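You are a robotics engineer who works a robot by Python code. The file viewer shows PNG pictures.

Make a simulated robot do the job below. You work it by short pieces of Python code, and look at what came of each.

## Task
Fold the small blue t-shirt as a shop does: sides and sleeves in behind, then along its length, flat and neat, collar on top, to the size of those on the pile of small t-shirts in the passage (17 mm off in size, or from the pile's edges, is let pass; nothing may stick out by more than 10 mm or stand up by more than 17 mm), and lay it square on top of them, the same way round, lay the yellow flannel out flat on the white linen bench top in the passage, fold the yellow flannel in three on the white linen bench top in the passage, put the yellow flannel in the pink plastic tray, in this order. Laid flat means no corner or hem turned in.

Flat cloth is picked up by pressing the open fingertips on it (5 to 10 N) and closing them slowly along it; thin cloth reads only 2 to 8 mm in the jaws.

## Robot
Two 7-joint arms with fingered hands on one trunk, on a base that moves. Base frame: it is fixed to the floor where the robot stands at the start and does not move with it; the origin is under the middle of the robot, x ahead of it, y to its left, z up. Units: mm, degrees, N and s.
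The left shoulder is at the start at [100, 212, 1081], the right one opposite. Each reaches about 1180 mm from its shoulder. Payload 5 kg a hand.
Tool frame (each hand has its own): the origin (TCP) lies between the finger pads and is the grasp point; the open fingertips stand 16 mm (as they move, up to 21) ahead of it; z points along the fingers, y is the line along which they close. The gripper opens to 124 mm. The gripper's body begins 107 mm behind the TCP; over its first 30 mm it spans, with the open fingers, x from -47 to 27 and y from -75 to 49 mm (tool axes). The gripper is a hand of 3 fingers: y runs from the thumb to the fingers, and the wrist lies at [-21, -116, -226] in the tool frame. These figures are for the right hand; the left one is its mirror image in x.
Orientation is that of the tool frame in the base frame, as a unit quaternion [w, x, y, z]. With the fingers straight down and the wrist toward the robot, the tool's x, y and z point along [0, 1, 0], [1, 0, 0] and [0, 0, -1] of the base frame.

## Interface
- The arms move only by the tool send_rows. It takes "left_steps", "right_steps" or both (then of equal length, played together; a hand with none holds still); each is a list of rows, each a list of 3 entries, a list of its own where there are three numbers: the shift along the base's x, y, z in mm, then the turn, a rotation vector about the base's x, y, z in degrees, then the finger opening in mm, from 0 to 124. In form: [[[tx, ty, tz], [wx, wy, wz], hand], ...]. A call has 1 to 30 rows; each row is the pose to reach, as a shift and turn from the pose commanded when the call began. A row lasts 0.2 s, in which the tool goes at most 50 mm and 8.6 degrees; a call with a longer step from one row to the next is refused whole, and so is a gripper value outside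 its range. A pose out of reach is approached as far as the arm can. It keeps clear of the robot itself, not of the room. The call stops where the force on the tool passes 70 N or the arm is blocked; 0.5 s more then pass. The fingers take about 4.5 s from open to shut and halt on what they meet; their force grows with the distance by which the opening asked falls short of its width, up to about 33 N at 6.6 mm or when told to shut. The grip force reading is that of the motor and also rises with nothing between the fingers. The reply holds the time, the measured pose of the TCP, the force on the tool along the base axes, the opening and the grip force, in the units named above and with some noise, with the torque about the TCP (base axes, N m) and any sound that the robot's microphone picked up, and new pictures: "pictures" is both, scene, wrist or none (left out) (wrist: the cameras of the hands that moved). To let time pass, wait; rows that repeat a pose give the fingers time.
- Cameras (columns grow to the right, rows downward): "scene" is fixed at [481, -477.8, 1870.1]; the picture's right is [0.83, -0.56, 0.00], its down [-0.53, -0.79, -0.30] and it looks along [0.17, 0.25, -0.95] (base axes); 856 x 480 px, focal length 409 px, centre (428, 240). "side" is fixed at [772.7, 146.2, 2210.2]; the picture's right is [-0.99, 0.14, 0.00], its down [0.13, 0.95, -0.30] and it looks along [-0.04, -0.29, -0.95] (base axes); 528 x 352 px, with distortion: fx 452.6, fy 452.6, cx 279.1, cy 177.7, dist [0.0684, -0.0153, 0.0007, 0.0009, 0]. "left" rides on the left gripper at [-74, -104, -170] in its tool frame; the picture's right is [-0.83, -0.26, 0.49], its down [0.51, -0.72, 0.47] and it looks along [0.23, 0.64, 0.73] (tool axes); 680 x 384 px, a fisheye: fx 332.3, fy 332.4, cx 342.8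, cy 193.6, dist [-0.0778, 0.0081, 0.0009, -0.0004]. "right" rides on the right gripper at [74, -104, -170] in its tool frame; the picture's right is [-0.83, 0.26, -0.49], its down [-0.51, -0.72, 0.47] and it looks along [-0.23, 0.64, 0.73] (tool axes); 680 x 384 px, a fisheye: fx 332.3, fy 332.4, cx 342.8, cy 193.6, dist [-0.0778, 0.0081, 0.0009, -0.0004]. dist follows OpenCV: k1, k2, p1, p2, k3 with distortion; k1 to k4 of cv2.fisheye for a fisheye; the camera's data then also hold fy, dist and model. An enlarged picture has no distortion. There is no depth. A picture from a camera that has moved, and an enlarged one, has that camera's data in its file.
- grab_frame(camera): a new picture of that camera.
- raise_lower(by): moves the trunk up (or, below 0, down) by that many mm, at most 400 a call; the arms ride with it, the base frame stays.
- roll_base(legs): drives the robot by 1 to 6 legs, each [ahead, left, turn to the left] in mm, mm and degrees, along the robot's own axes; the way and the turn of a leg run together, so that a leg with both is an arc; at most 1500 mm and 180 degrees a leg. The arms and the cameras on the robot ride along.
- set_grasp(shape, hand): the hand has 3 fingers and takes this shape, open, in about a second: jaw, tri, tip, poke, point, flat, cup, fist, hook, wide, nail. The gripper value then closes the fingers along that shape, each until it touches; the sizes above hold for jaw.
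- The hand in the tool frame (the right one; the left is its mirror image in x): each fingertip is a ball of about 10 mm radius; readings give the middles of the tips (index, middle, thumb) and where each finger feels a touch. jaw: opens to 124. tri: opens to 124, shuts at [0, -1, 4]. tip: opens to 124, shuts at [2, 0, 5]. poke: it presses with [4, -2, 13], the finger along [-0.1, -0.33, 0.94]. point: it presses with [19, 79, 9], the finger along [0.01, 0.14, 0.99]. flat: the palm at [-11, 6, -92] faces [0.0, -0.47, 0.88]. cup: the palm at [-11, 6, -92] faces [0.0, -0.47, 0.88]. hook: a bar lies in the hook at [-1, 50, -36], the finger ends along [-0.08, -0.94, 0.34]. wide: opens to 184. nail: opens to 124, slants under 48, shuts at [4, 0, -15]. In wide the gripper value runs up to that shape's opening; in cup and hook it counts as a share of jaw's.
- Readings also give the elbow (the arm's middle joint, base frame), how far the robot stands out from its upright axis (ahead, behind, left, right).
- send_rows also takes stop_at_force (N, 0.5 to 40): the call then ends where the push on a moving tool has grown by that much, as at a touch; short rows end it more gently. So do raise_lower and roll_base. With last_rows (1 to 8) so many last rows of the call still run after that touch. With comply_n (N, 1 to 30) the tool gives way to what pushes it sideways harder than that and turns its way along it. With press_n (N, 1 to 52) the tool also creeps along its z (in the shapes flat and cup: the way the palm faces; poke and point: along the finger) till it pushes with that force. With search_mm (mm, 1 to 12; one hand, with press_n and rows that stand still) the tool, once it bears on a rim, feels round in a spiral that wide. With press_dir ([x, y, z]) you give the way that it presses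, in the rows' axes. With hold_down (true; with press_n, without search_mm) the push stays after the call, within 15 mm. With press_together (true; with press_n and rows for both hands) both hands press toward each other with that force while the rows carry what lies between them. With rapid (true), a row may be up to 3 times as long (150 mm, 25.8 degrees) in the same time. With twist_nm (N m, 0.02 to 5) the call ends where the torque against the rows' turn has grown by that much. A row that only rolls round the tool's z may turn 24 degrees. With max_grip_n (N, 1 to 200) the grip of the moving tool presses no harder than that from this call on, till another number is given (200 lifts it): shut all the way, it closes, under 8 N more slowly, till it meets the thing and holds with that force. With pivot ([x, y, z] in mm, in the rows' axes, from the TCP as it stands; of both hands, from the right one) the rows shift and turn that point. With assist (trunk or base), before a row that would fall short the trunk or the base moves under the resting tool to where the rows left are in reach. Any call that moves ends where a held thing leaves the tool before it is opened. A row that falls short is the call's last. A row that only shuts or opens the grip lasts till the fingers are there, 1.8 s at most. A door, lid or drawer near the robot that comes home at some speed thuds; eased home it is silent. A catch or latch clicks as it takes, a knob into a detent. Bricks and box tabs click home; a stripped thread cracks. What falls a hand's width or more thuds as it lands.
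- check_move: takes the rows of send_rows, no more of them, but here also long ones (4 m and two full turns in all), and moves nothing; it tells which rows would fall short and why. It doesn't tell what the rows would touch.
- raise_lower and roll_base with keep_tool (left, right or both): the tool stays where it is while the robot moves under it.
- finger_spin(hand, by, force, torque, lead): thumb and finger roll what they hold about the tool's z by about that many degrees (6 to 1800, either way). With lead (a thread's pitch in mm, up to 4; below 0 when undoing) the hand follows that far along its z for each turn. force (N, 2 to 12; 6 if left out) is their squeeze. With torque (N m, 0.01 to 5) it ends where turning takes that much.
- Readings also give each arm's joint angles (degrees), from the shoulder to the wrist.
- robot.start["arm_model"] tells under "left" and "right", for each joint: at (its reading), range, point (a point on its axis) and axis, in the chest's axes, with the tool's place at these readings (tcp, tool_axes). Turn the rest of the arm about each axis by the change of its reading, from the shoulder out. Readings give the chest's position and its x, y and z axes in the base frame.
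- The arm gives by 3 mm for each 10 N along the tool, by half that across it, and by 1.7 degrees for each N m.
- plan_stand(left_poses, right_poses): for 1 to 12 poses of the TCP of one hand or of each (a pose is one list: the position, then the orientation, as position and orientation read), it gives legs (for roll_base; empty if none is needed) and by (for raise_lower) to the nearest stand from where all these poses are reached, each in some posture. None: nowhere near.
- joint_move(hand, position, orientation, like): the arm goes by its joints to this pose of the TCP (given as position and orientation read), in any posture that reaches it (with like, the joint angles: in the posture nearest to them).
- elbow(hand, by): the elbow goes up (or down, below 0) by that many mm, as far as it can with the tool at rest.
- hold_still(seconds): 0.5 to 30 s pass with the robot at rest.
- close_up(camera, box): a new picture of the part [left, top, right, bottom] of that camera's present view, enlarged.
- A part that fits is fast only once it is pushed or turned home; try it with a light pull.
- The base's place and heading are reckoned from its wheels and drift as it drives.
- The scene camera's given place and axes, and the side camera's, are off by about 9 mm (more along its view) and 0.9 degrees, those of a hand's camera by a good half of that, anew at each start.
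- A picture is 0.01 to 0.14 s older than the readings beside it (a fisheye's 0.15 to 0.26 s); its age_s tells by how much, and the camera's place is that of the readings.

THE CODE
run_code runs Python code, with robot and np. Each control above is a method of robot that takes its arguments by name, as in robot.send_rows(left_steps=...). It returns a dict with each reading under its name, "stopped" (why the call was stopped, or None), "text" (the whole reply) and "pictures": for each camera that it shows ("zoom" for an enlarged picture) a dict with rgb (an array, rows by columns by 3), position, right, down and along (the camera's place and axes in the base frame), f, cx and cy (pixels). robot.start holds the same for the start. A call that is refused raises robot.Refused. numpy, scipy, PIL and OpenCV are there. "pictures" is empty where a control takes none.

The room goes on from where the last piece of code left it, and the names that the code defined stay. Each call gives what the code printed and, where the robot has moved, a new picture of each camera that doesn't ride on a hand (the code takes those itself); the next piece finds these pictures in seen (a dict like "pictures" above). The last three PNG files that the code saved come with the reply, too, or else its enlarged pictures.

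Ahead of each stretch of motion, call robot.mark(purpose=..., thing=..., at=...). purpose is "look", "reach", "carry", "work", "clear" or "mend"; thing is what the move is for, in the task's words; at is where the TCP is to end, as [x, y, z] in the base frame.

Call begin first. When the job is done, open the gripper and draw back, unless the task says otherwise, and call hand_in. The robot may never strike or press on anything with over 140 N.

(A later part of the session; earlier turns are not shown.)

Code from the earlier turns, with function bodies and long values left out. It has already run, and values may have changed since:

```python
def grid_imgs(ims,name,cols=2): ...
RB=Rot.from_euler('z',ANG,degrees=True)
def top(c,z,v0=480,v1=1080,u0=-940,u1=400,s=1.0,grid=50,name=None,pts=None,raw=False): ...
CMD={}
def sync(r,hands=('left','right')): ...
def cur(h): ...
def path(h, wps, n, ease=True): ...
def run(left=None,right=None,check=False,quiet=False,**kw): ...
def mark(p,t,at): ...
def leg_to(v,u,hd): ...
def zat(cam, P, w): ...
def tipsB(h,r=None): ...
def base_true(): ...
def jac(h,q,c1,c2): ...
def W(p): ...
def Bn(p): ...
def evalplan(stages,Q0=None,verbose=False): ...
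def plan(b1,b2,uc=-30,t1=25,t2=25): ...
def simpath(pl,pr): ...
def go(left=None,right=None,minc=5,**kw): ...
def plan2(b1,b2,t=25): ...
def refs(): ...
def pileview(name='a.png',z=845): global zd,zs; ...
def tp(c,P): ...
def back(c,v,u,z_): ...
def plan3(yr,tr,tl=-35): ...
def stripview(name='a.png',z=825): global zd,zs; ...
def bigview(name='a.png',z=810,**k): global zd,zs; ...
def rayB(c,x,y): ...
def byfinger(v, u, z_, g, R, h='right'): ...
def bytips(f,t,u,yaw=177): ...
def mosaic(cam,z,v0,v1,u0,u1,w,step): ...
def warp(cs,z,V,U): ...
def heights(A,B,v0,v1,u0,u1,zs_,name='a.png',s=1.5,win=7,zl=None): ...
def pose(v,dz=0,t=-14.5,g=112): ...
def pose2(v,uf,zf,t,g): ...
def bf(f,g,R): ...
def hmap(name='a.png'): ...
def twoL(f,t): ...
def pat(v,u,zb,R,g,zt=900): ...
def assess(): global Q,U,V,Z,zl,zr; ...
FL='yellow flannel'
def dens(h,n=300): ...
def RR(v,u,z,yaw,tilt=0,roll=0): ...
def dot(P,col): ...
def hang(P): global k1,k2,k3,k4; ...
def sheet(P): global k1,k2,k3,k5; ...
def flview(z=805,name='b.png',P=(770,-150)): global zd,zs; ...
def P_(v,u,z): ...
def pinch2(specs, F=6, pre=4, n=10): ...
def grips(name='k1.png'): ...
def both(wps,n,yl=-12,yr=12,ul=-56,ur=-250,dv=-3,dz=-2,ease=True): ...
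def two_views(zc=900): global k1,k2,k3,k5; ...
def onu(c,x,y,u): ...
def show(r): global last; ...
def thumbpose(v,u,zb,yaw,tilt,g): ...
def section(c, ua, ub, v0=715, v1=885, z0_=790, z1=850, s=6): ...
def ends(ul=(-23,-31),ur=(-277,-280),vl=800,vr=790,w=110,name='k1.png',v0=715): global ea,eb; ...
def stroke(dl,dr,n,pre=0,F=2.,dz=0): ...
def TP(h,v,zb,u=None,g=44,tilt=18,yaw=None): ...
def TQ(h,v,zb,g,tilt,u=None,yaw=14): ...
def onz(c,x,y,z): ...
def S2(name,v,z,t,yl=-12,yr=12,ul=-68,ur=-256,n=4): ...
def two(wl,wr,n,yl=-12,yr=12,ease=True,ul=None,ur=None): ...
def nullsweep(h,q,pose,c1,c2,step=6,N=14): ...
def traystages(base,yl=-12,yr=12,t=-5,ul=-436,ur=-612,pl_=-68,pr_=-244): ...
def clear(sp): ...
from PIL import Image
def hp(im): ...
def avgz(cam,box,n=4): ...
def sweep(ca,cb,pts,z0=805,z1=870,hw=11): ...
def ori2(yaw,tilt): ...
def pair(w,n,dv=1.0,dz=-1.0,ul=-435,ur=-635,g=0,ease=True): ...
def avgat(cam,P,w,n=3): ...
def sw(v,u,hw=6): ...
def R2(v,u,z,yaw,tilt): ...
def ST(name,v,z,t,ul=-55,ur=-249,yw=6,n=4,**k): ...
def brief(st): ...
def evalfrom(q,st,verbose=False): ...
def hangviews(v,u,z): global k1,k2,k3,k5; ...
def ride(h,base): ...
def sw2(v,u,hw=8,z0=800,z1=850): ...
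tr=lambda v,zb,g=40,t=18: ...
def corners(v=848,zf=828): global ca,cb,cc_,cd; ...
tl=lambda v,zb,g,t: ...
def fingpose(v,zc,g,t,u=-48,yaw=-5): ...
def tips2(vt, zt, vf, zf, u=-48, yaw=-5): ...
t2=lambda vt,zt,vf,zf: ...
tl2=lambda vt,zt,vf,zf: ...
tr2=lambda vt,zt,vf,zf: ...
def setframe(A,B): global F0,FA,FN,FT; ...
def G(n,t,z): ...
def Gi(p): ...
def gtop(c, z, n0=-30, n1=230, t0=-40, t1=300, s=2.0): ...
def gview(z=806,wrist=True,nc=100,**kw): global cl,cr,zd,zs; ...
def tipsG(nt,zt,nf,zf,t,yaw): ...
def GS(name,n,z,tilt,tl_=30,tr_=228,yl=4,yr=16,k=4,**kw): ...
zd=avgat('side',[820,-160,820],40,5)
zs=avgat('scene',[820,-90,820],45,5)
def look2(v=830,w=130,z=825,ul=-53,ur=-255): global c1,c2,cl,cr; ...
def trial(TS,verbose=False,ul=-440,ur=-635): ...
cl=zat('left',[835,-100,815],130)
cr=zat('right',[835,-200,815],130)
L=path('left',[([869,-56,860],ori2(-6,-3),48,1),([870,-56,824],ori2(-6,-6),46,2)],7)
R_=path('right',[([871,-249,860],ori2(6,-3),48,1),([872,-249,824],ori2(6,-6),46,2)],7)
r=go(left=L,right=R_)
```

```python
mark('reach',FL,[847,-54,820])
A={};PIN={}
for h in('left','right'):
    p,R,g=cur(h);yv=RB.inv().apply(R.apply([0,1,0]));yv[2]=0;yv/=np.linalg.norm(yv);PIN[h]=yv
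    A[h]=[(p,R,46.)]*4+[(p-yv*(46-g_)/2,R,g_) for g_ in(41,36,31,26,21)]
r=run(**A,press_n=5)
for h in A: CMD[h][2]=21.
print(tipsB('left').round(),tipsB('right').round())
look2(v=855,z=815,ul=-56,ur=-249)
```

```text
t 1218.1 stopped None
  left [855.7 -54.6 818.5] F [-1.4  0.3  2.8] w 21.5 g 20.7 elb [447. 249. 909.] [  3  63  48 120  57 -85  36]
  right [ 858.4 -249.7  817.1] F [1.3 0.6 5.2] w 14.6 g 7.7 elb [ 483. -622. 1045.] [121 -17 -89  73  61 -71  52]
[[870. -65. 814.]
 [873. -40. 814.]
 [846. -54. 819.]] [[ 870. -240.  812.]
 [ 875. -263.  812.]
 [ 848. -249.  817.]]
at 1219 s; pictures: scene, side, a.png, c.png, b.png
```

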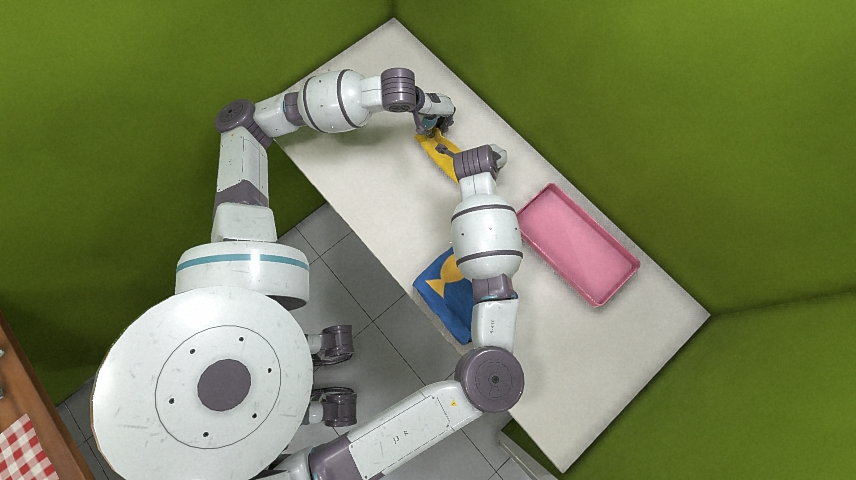

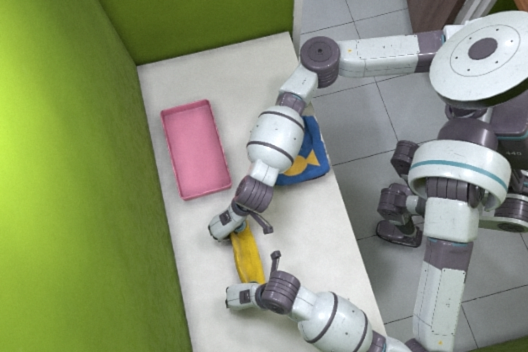

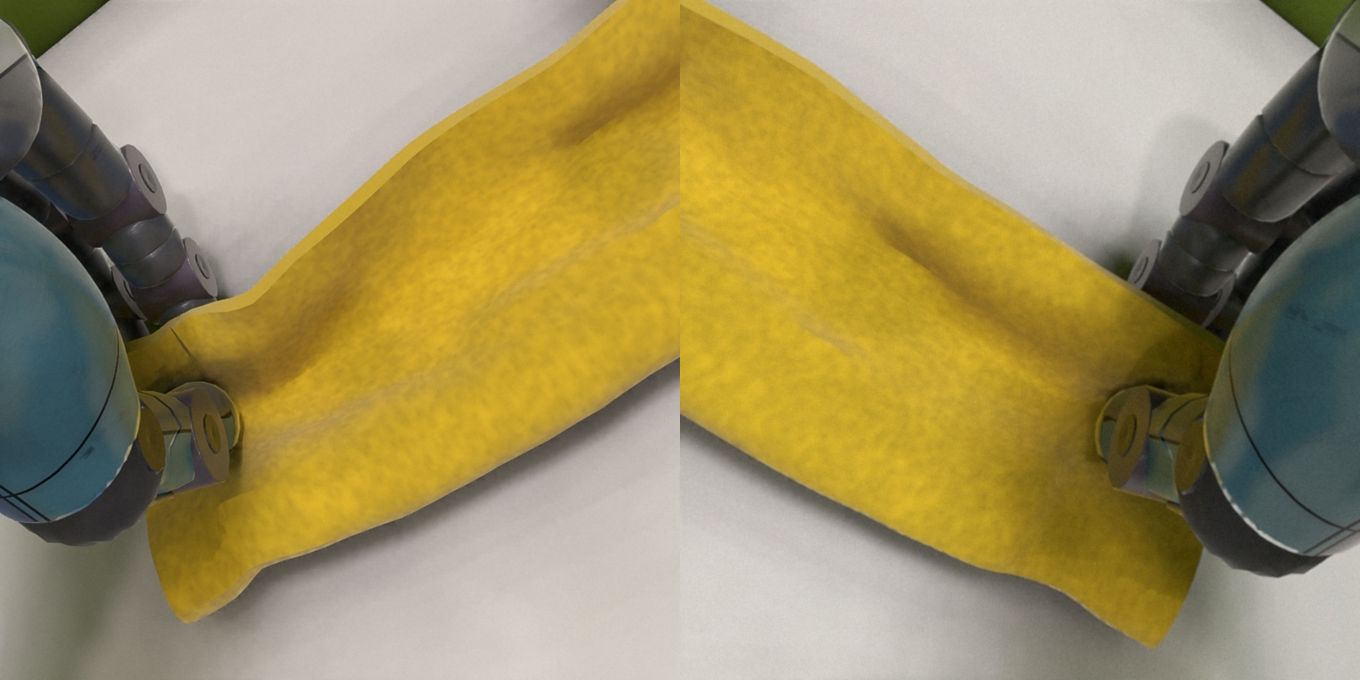

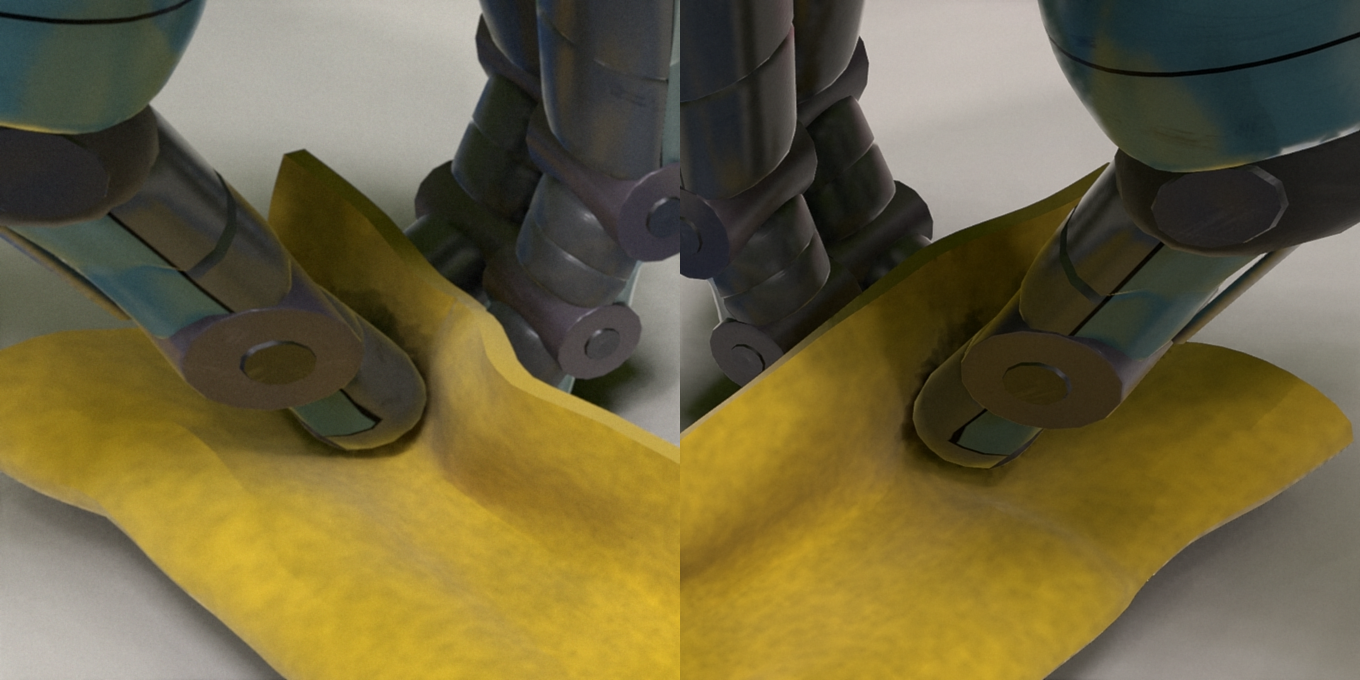

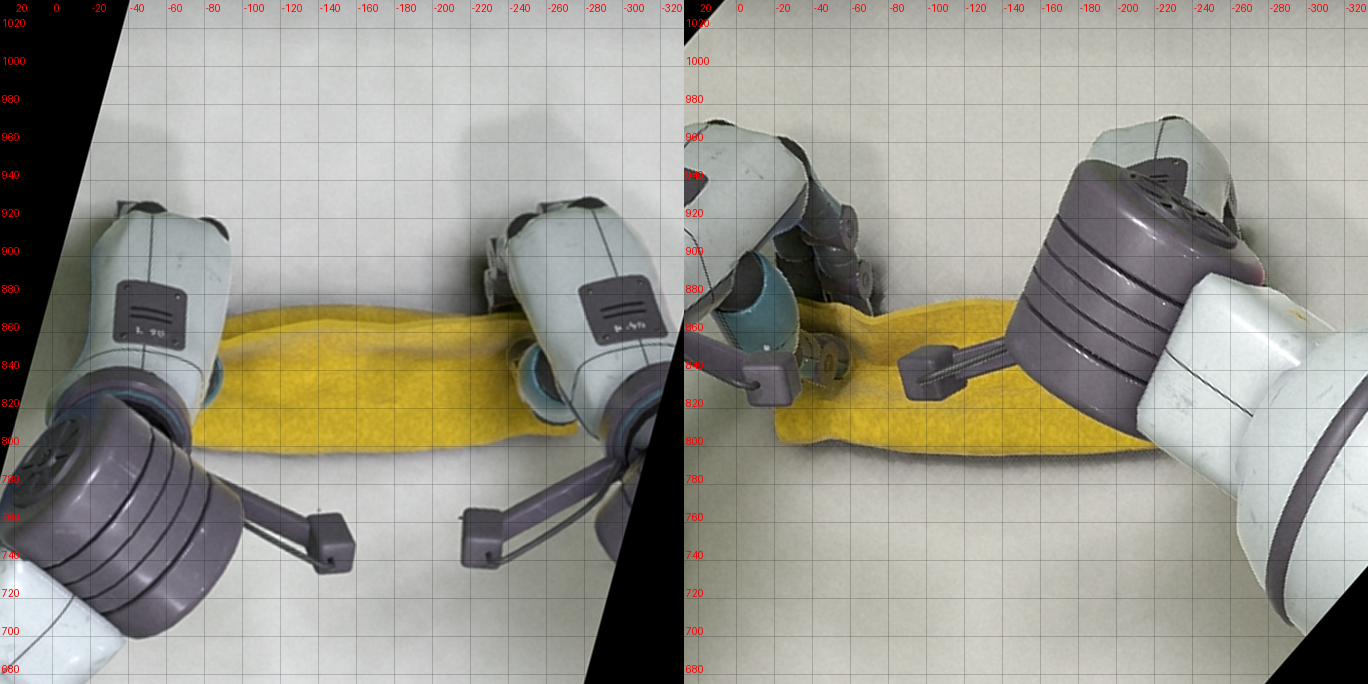

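```python
pl,Rl,_=cur('left');pr,Rr,_=cur('right');print(pl,pr)
L=[(pl,Rl,0.)]*3;R_=[(pr,Rr,0.)]*3
for h in A: CMD[h][2]=0.
mark('carry',FL,[848,-58,885])
L+=path('left',[([854,-55,835],ori2(-6,-5),0,1),([848,-56,885],ori2(-6,-2),0,3)],8)
R_+=path('right',[([857,-250,834],ori2(6,-5),0,1),([850,-251,884],ori2(6,-2),0,3)],8)
r=go(left=L,right=R_)
print(tipsB('left').round(),tipsB('right').round())
look2(v=845,z=860,ul=-56,ur=-249)
```

```text
[855.70695609 -54.57889064 818.5       ] [ 858.37888377 -249.65198157  817.1       ]
sim left [  4  64  54 123  58 -90  37] err 0 (46, 'elbow/Lwall')
sim right [126 -15 -85  78  60 -73  55] err 0 (71, 'knuck/bench')
sim arm-arm (22, 'cam/cam')
t 1221.4 stopped None
  left [848.2 -56.1 883.5] F [-0.3 -0.8 -0.4] w 10.1 g 32.7 elb [454. 247. 914.] [  4  64  54 123  58 -90  36]
  right [ 849.2 -251.4  880.6] F [-1.3  1.7 -2.3] w 1.5 g 33.0 elb [ 480. -637. 1077.] [125 -15 -86  78  60 -73  55]
[[862. -65. 879.]
 [863. -41. 878.]
 [839. -56. 883.]] [[ 860. -239.  873.]
 [ 860. -267.  877.]
 [ 840. -251.  879.]]
at 1222 s; pictures: scene, side, a.png, c.png, b.png
```

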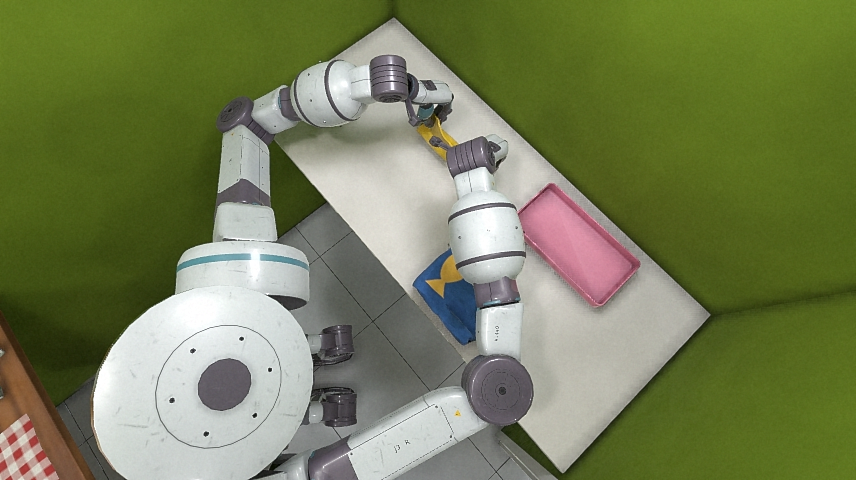

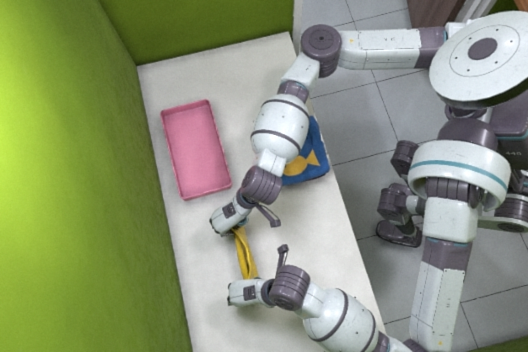

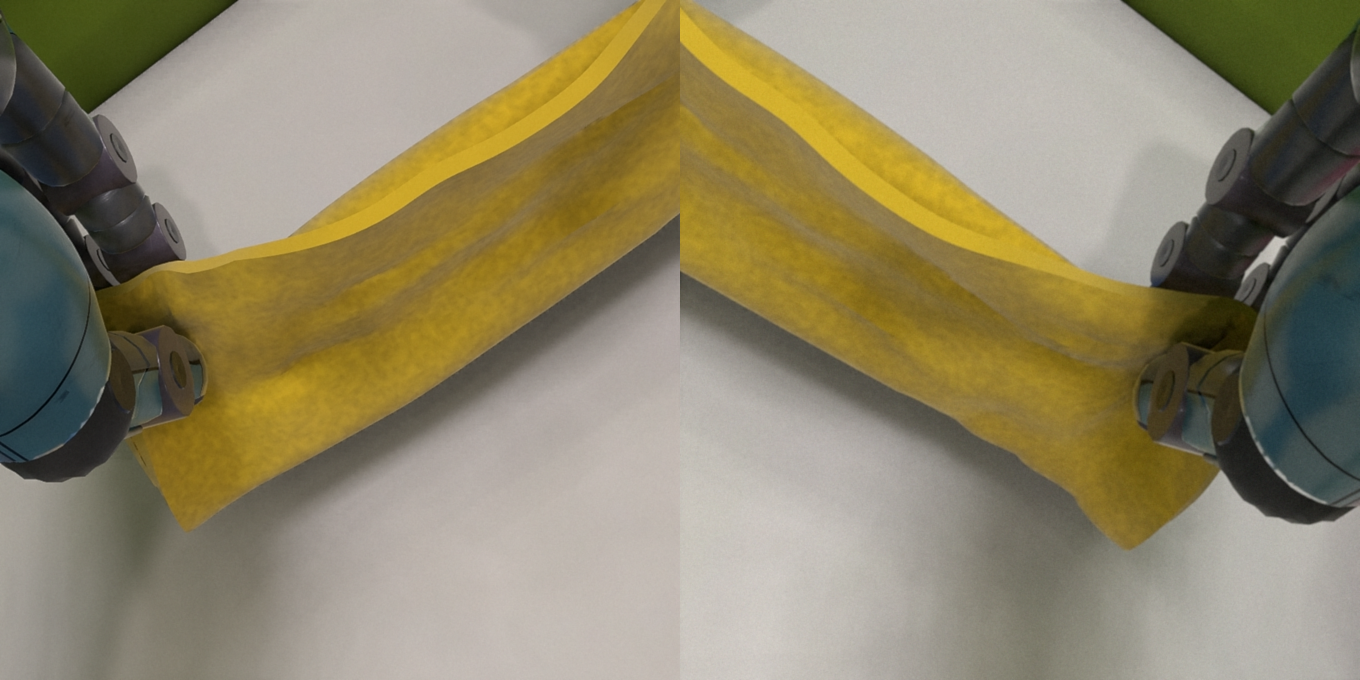

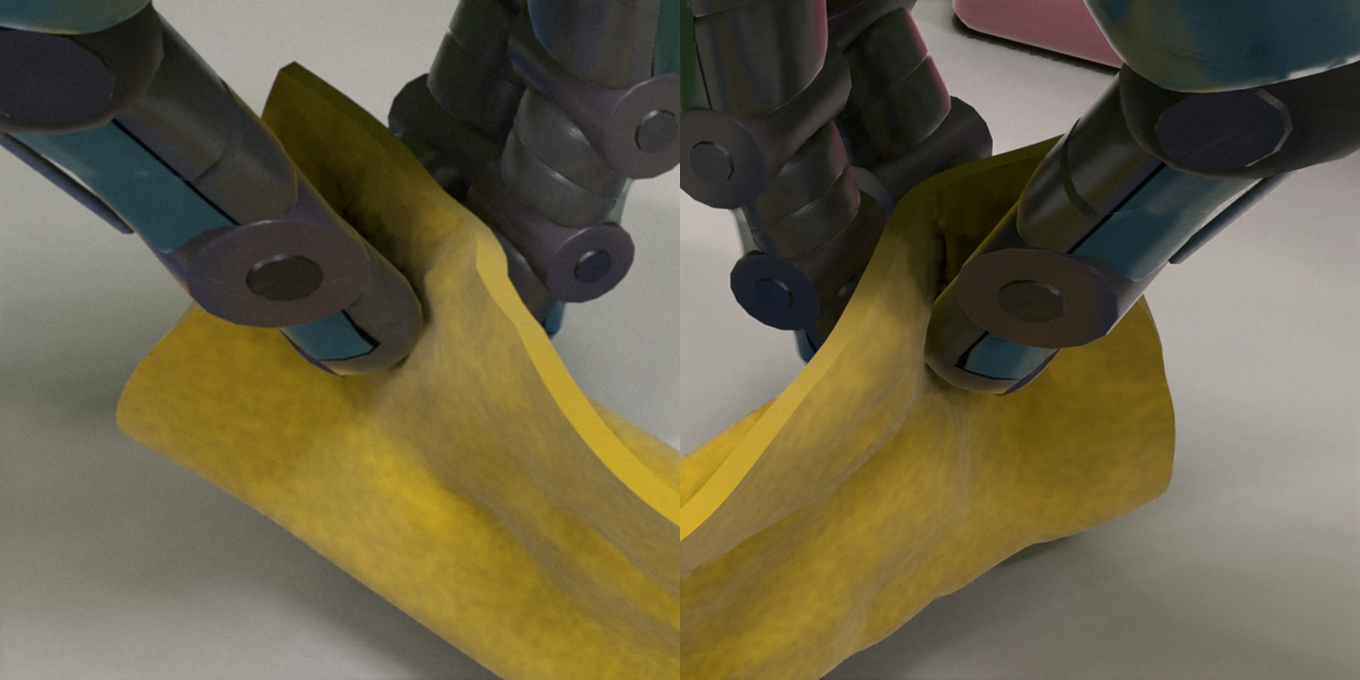

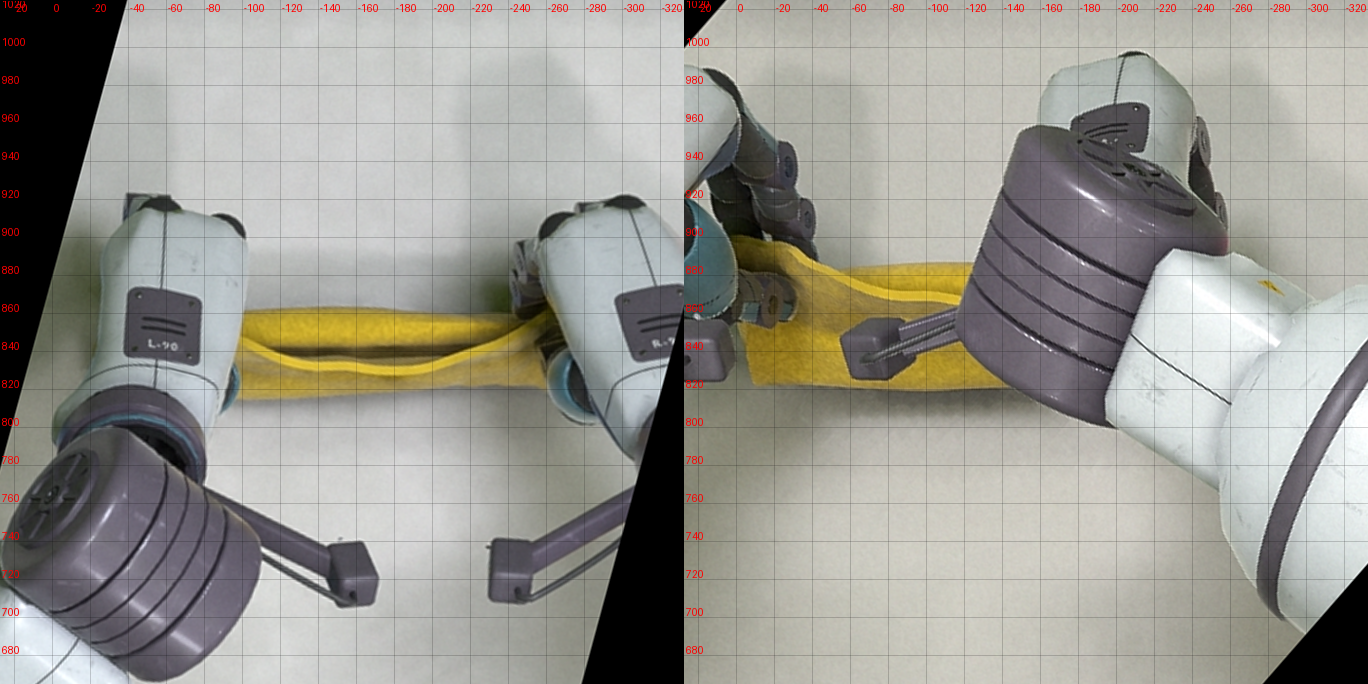

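```python
mark('carry',FL,[886,-443,895])
L=path('left',[([855,-100,918],ori2(-6,-1),0,1),([872,-250,928],ori2(-6,0),0,2.4),([884,-410,922],ori2(-6,0),0,3.9),([886,-443,895],ori2(-6,-1),0,4.9)],20)
R_=path('right',[([856,-293.5,916],ori2(6,-1),0,1),([873,-443.5,926],ori2(6,0),0,2.4),([885,-603.5,920],ori2(6,0),0,3.9),([887,-636.5,893],ori2(6,-1),0,4.9)],20)
r=go(left=L,right=R_)
cl=zat('left',[880,-500,840],170);cr=zat('right',[880,-580,840],170);grid_imgs([cl['rgb'],cr['rgb']],'a.png')
flview(838,P=(890,-540))
```

```text
sim left [-12 127  41 112  69 -65  91] err 0 (48, 'elbow/Lwall')
sim right [123  12 -80  74  71 -64  22] err 0 (42, 'elbow/Rwall')
sim arm-arm (20, 'cam/cam')
t 1225.9 stopped None
  left [ 886.6 -444.9  895.3] F [ 0.1 -2.9 -0.4] w 1.7 g 32.7 elb [ 682.   -0. 1258.] [-14 126  43 112  68 -66  90]
  right [ 886.8 -637.4  889.2] F [-0.9  3.5 -2.1] w 0.2 g 32.5 elb [ 370. -833. 1075.] [125  12 -83  74  74 -62  23]
at 1226 s; pictures: scene, side, a.png, b.png
```

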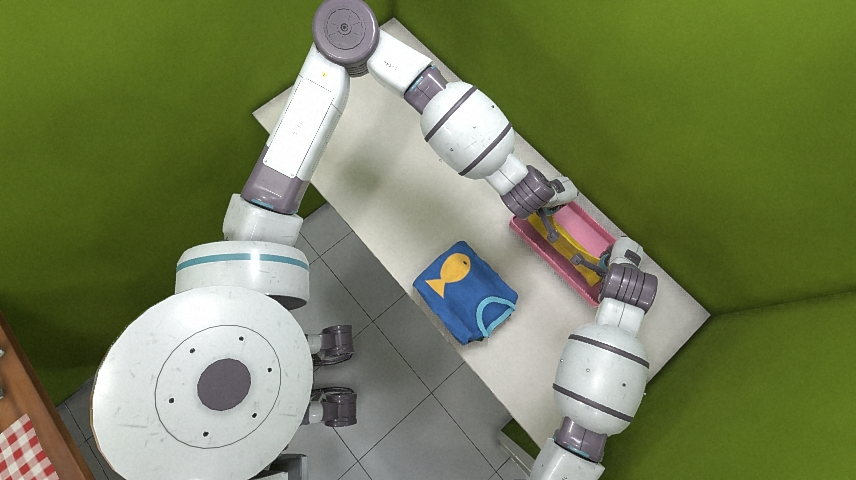

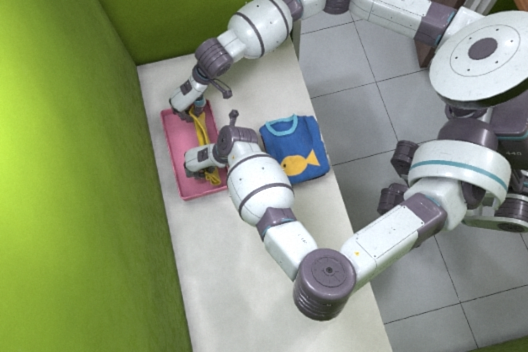

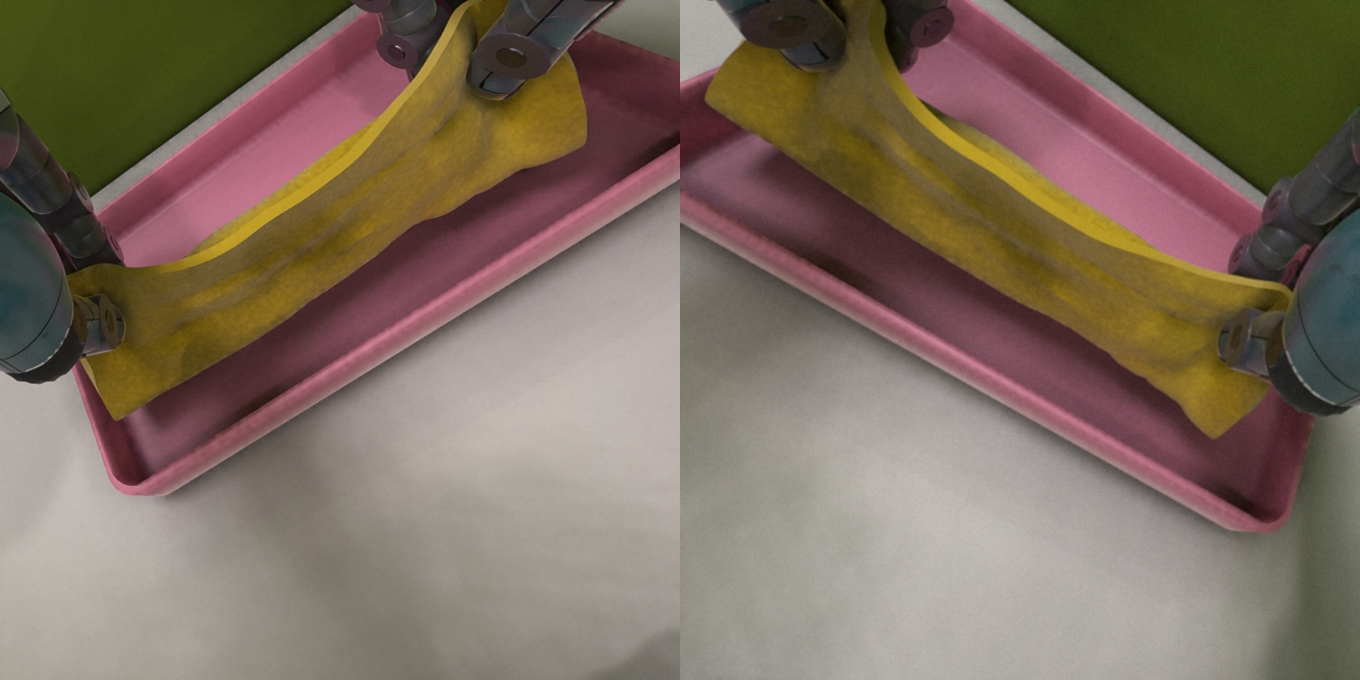

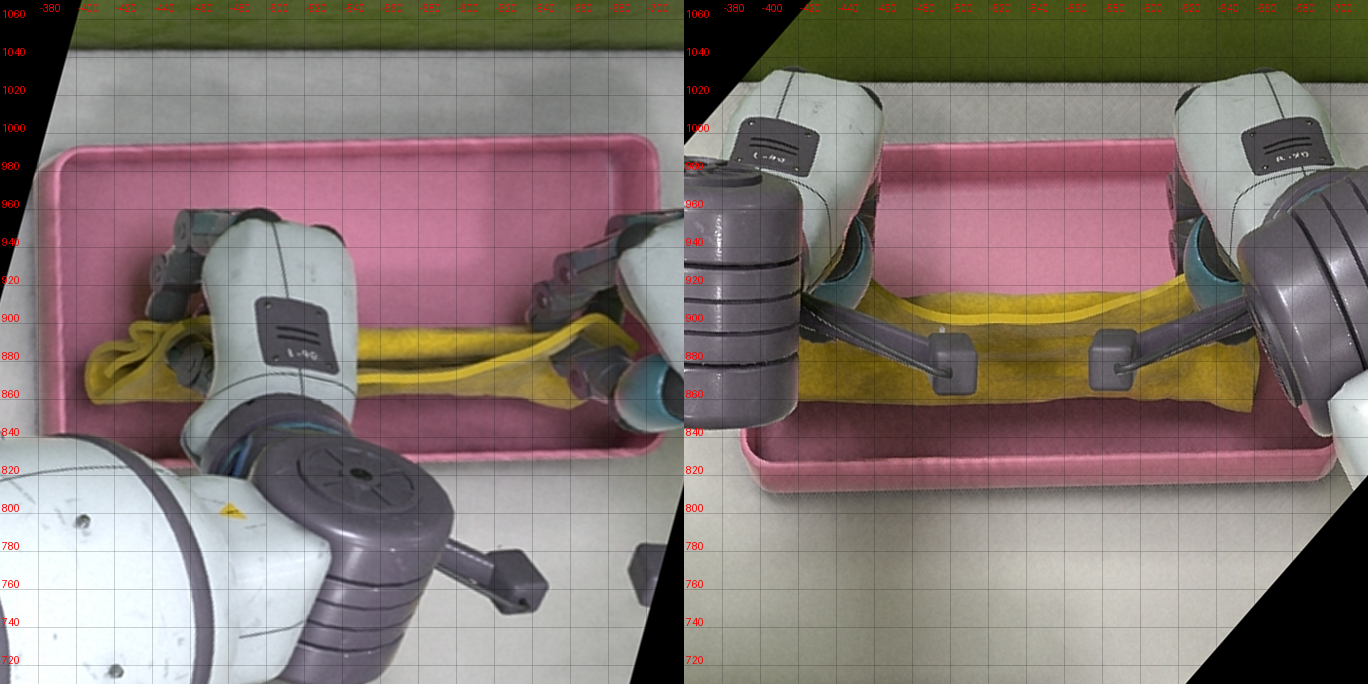

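```python
print(cur('left')[0],cur('right')[0])
mark('carry',FL,[909,-449,829])
L=path('left',[([885,-448,868],ori2(-6,-2),0,1),([896,-449,845],ori2(-6,-3),0,2),([909,-449,829],ori2(-6,-4),0,3)],9)
R_=path('right',[([886,-638,866],ori2(6,-2),0,1),([897,-639,844],ori2(6,-3),0,2),([911,-639,828],ori2(6,-4),0,3)],9)
r=go(left=L,right=R_)
print(tipsB('left').round(),tipsB('right').round())
def look3(v=900,z=820):
    global cl,cr,zs,zd
    cl=zat('left',[v,-500,z],150);cr=zat('right',[v,-590,z],150);grid_imgs([cl['rgb'],cr['rgb']],'a.png')
    zs=avgat('scene',[v,-540,z],105,3);zd=avgat('side',[v,-540,z],70,3)
    grid_imgs([top(c,z,v0=800,v1=1020,u0=-720,u1=-360,s=1.9,grid=20) for c in(zd,zs)],'b.png')
    e=avgat('side',[v,-430,z],25,4);Image.fromarray(e['rgb']).resize((900,600),Image.BICUBIC).save('c.png')
look3()
```

```text
[ 886.62652456 -444.93219252  895.3       ] [ 887.  -636.5  893. ]
sim left [-20 128  42 107  68 -60  90] err 0 (45, 'knuck/tray')
sim right [122   8 -85  66  74 -60  19] err 0 (41, 'elbow/Rwall')
sim arm-arm (17, 'cam/cam')
t 1228.4 stopped None
  left [ 907.5 -448.4  830.7] F [-0.2 -1.9  3. ] w 1.3 g 33.2 elb [ 698.  -22. 1235.] [-20 128  42 108  68 -60  90]
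  right [ 910.1 -639.1  826.4] F [-2.1  1.9  1.8] w 0.2 g 33.2 elb [ 392. -806. 1046.] [122   8 -85  66  74 -61  19]
[[ 916. -456.  826.]
 [ 922. -433.  823.]
 [ 900. -443.  828.]] [[ 920. -628.  820.]
 [ 921. -655.  822.]
 [ 901. -638.  825.]]
at 1228 s; pictures: scene, side, a.png, b.png, c.png
```

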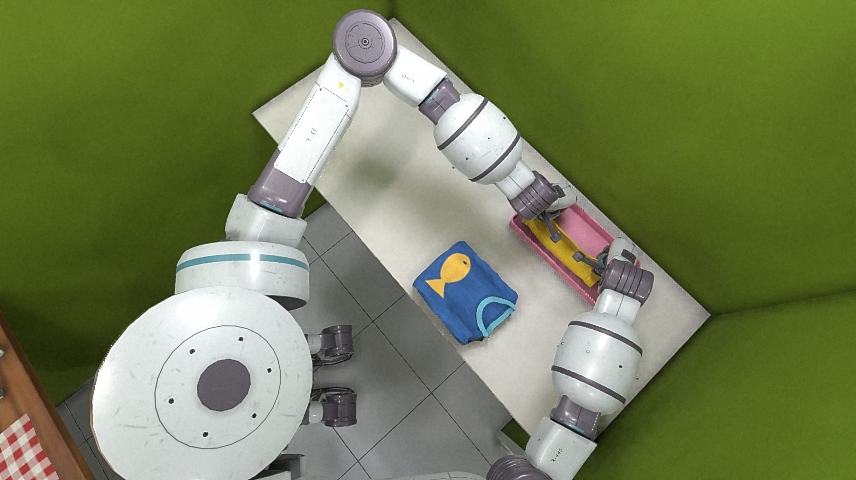

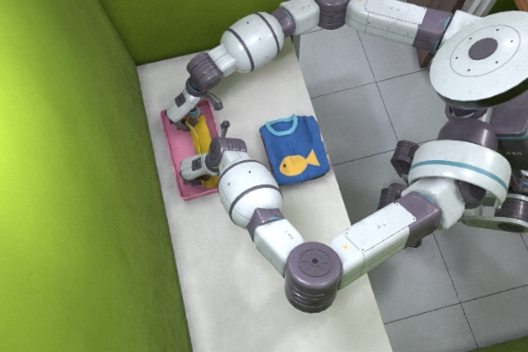

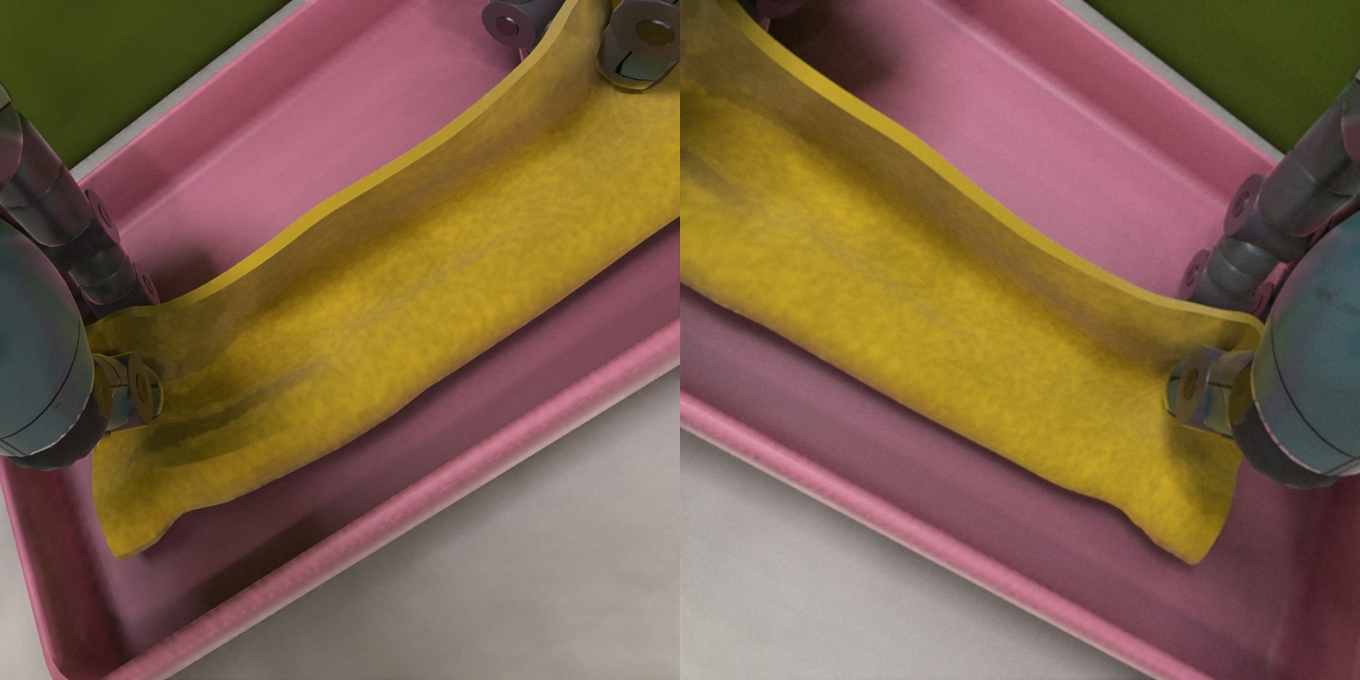

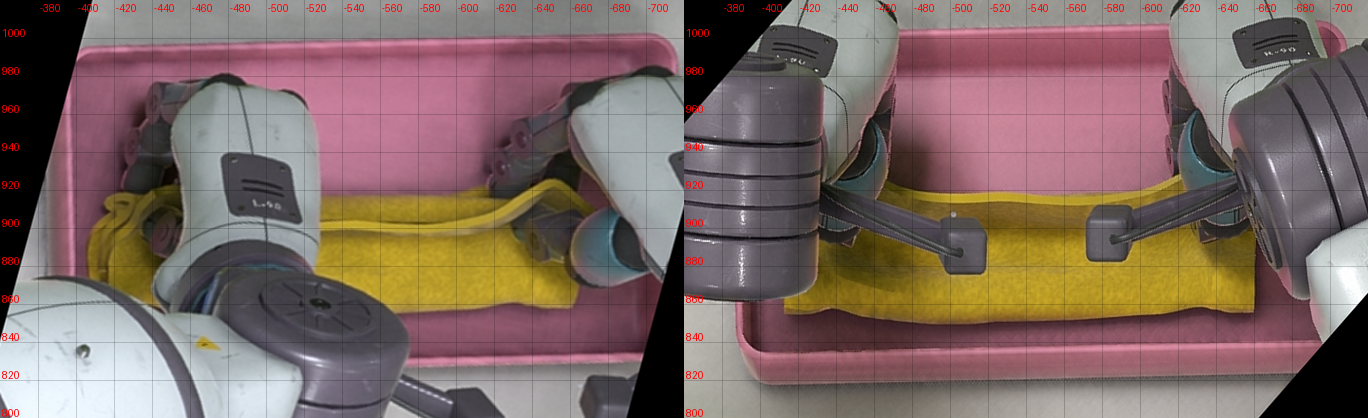

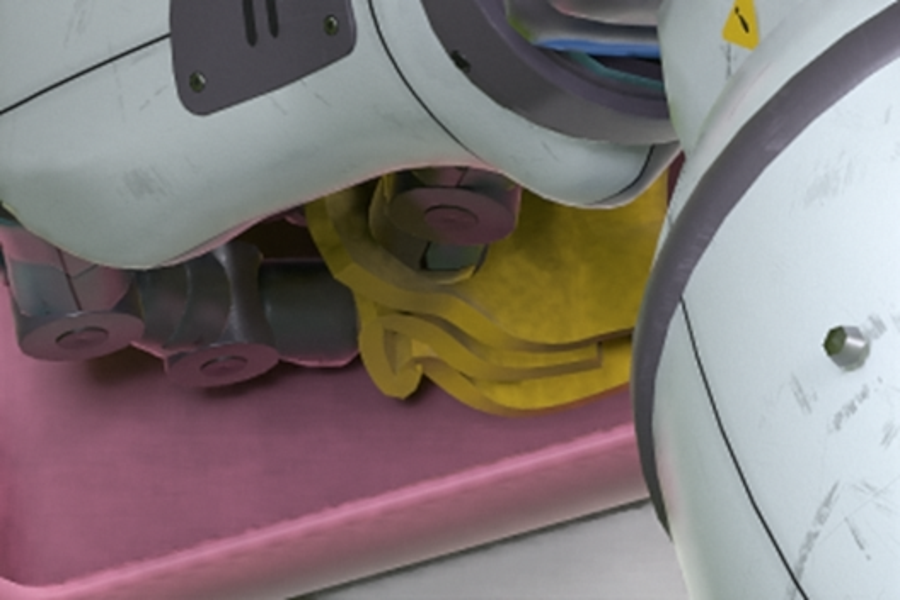

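```python
def tipsT(vt,zt,vf,zf,u,yaw):
    d=np.hypot(vf-vt,zf-zt);t=np.degrees(np.arctan2(zf-zt,vf-vt));R=ori2(yaw,t)
    return np.array([(vt+vf)/2,u,(zt+zf)/2])-RB.inv().apply(R.apply([0,0,4.5]))*[1,0,1],R,max(d-20.5,0)
print(cur('left')[0],cur('right')[0])
mark('clear',FL,[925,-450,835])
L=[];R_=[]
for k in range(1,8):
    s=k/7
    L.append(tipsT(898,826.5+0.5*s,918.5+35*s,825+11*s,-449-1.8*s,-6));R_.append(tipsT(900,825.5+0.5*s,920.5+34*s,824+11*s,-638+1.8*s,6))
L.append(L[-1]);R_.append(R_[-1])
r=go(left=L,right=R_)
print(tipsB('left').round(),tipsB('right').round())
look3()
```

```text
[ 909. -449.  829.] [ 911. -639.  828.]
sim left [-20 129  40 112  50 -64 102] err 0 (48, 'knuck/tray')
sim right [120  12 -85  74  63 -49  27] err 0 (44, 'elbow/Rwall')
sim arm-arm (12, 'cam/cam')
t 1230.5 stopped None
  left [ 924.5 -448.4  836. ] F [ 0.2 -0.5  2. ] w 39.1 g 0.0 elb [ 699.  -25. 1235.] [-20 128  40 112  50 -64 102]
  right [ 925.8 -637.   832.5] F [-0.2  0.   0.3] w 39.5 g 0.1 elb [ 367. -832. 1032.] [120  12 -85  74  63 -49  27]
[[ 951. -460.  836.]
 [ 953. -437.  836.]
 [ 893. -445.  828.]] [[ 952. -625.  831.]
 [ 954. -650.  832.]
 [ 894. -641.  824.]]
at 1231 s; pictures: scene, side, a.png, b.png, c.png
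```

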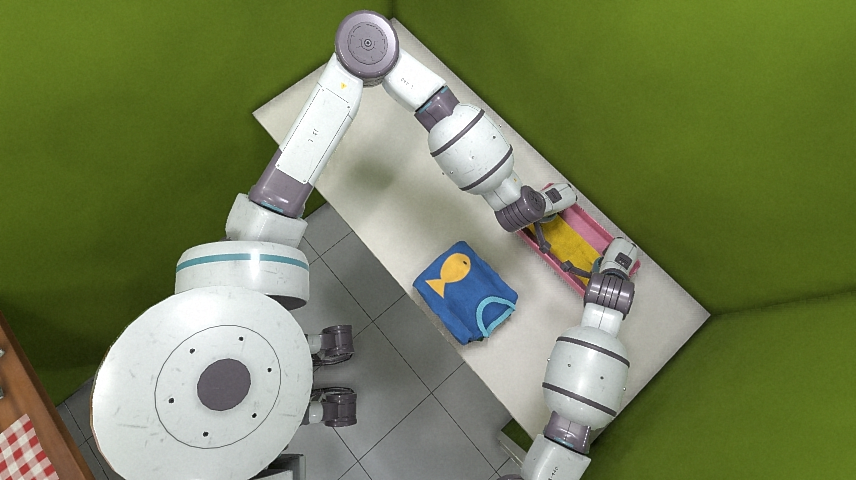

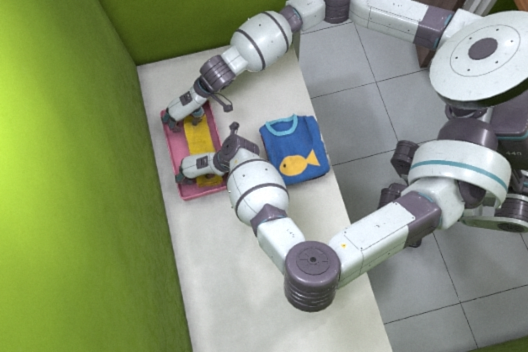

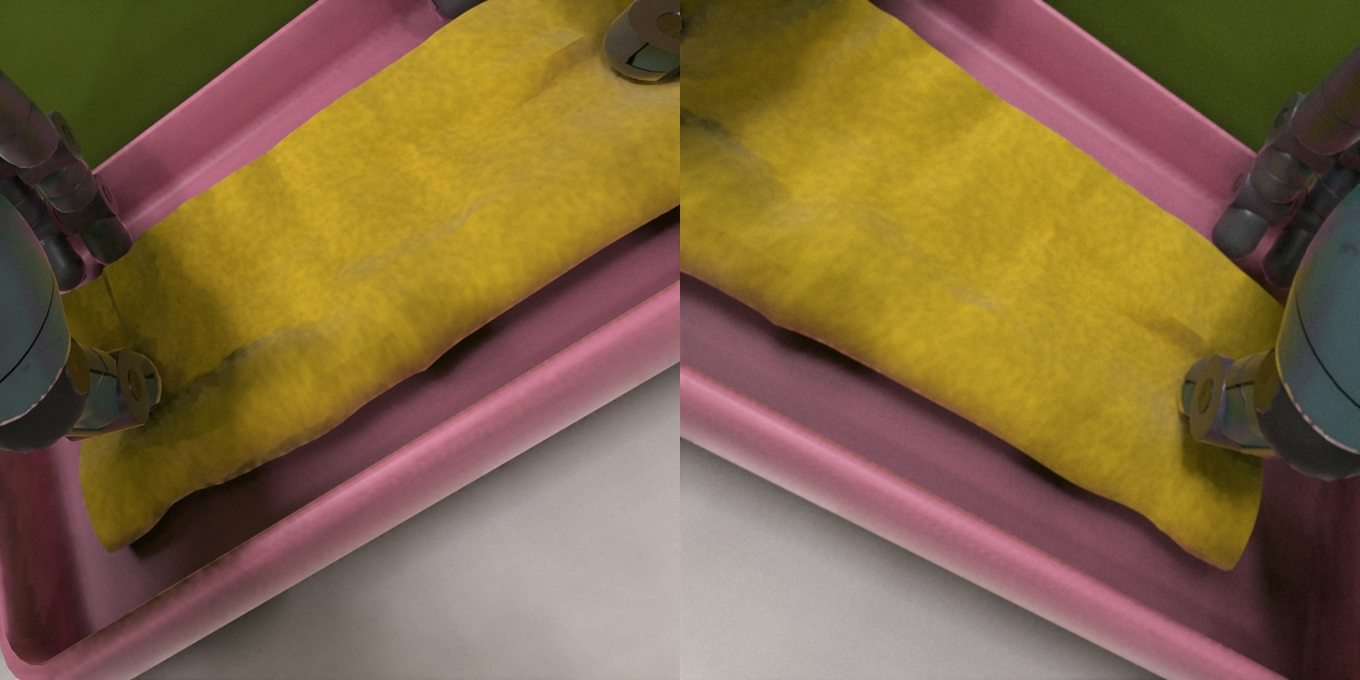

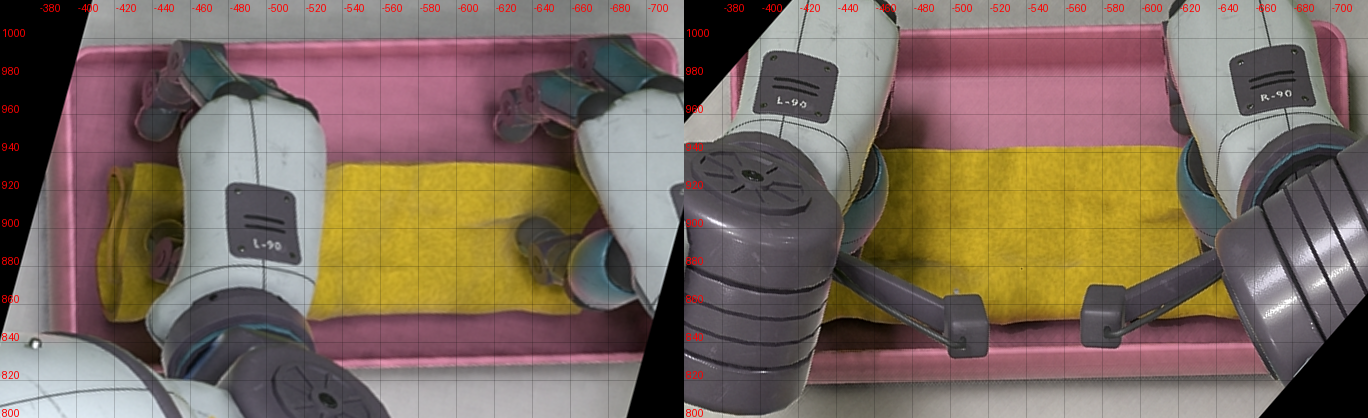

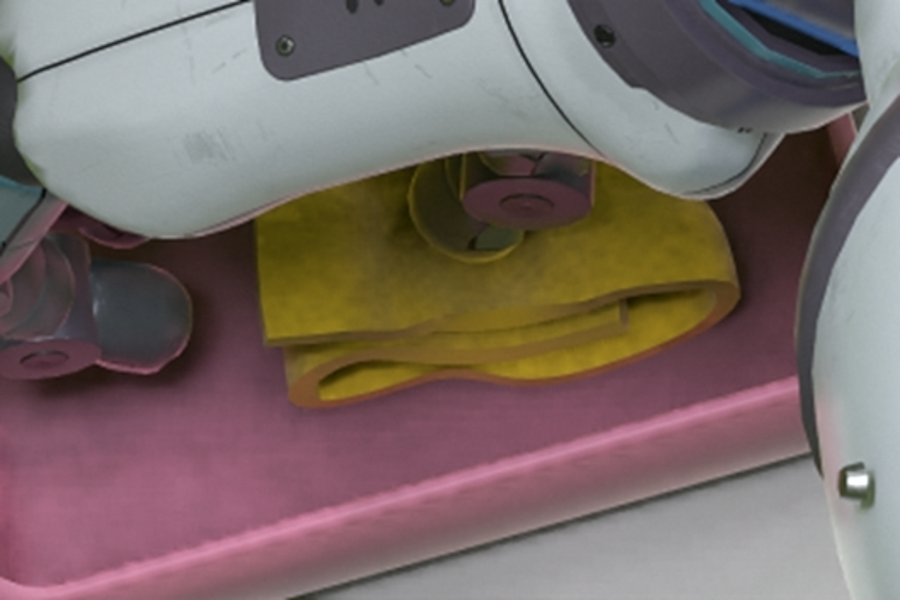

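```python
mark('clear',FL,[905,-400,945])
L=path('left',[([923,-448,870],ori2(-6,7),42,1),([915,-432,915],ori2(-6,4),46,2),([905,-400,945],ori2(-6,2),50,3)],9)
R_=path('right',[([925,-638,868],ori2(6,7),42,1),([917,-624,915],ori2(6,4),46,2),([907,-594,945],ori2(6,2),50,3)],9)
r=go(left=L,right=R_)
look3(895)
```

```text
sim left [ -7 121  41 113  68 -68  84] err 0 (57, 'thumb/tray')
sim right [128   9 -83  73  73 -62  26] err 0 (43, 'elbow/Rwall')
sim arm-arm (16, 'cam/cam')
t 1233.0 stopped None
  left [ 905.6 -400.9  944.5] F [-0.1  0.  -0.4] w 47.9 g 0.1 elb [ 659.   49. 1258.] [ -7 121  42 113  68 -68  84]
  right [ 907.1 -594.6  943.5] F [-0.8  0.  -1.8] w 49.0 g 0.1 elb [ 389. -811. 1106.] [128   9 -83  73  73 -62  26]
at 1233 s; pictures: scene, side, a.png, b.png, c.png
```

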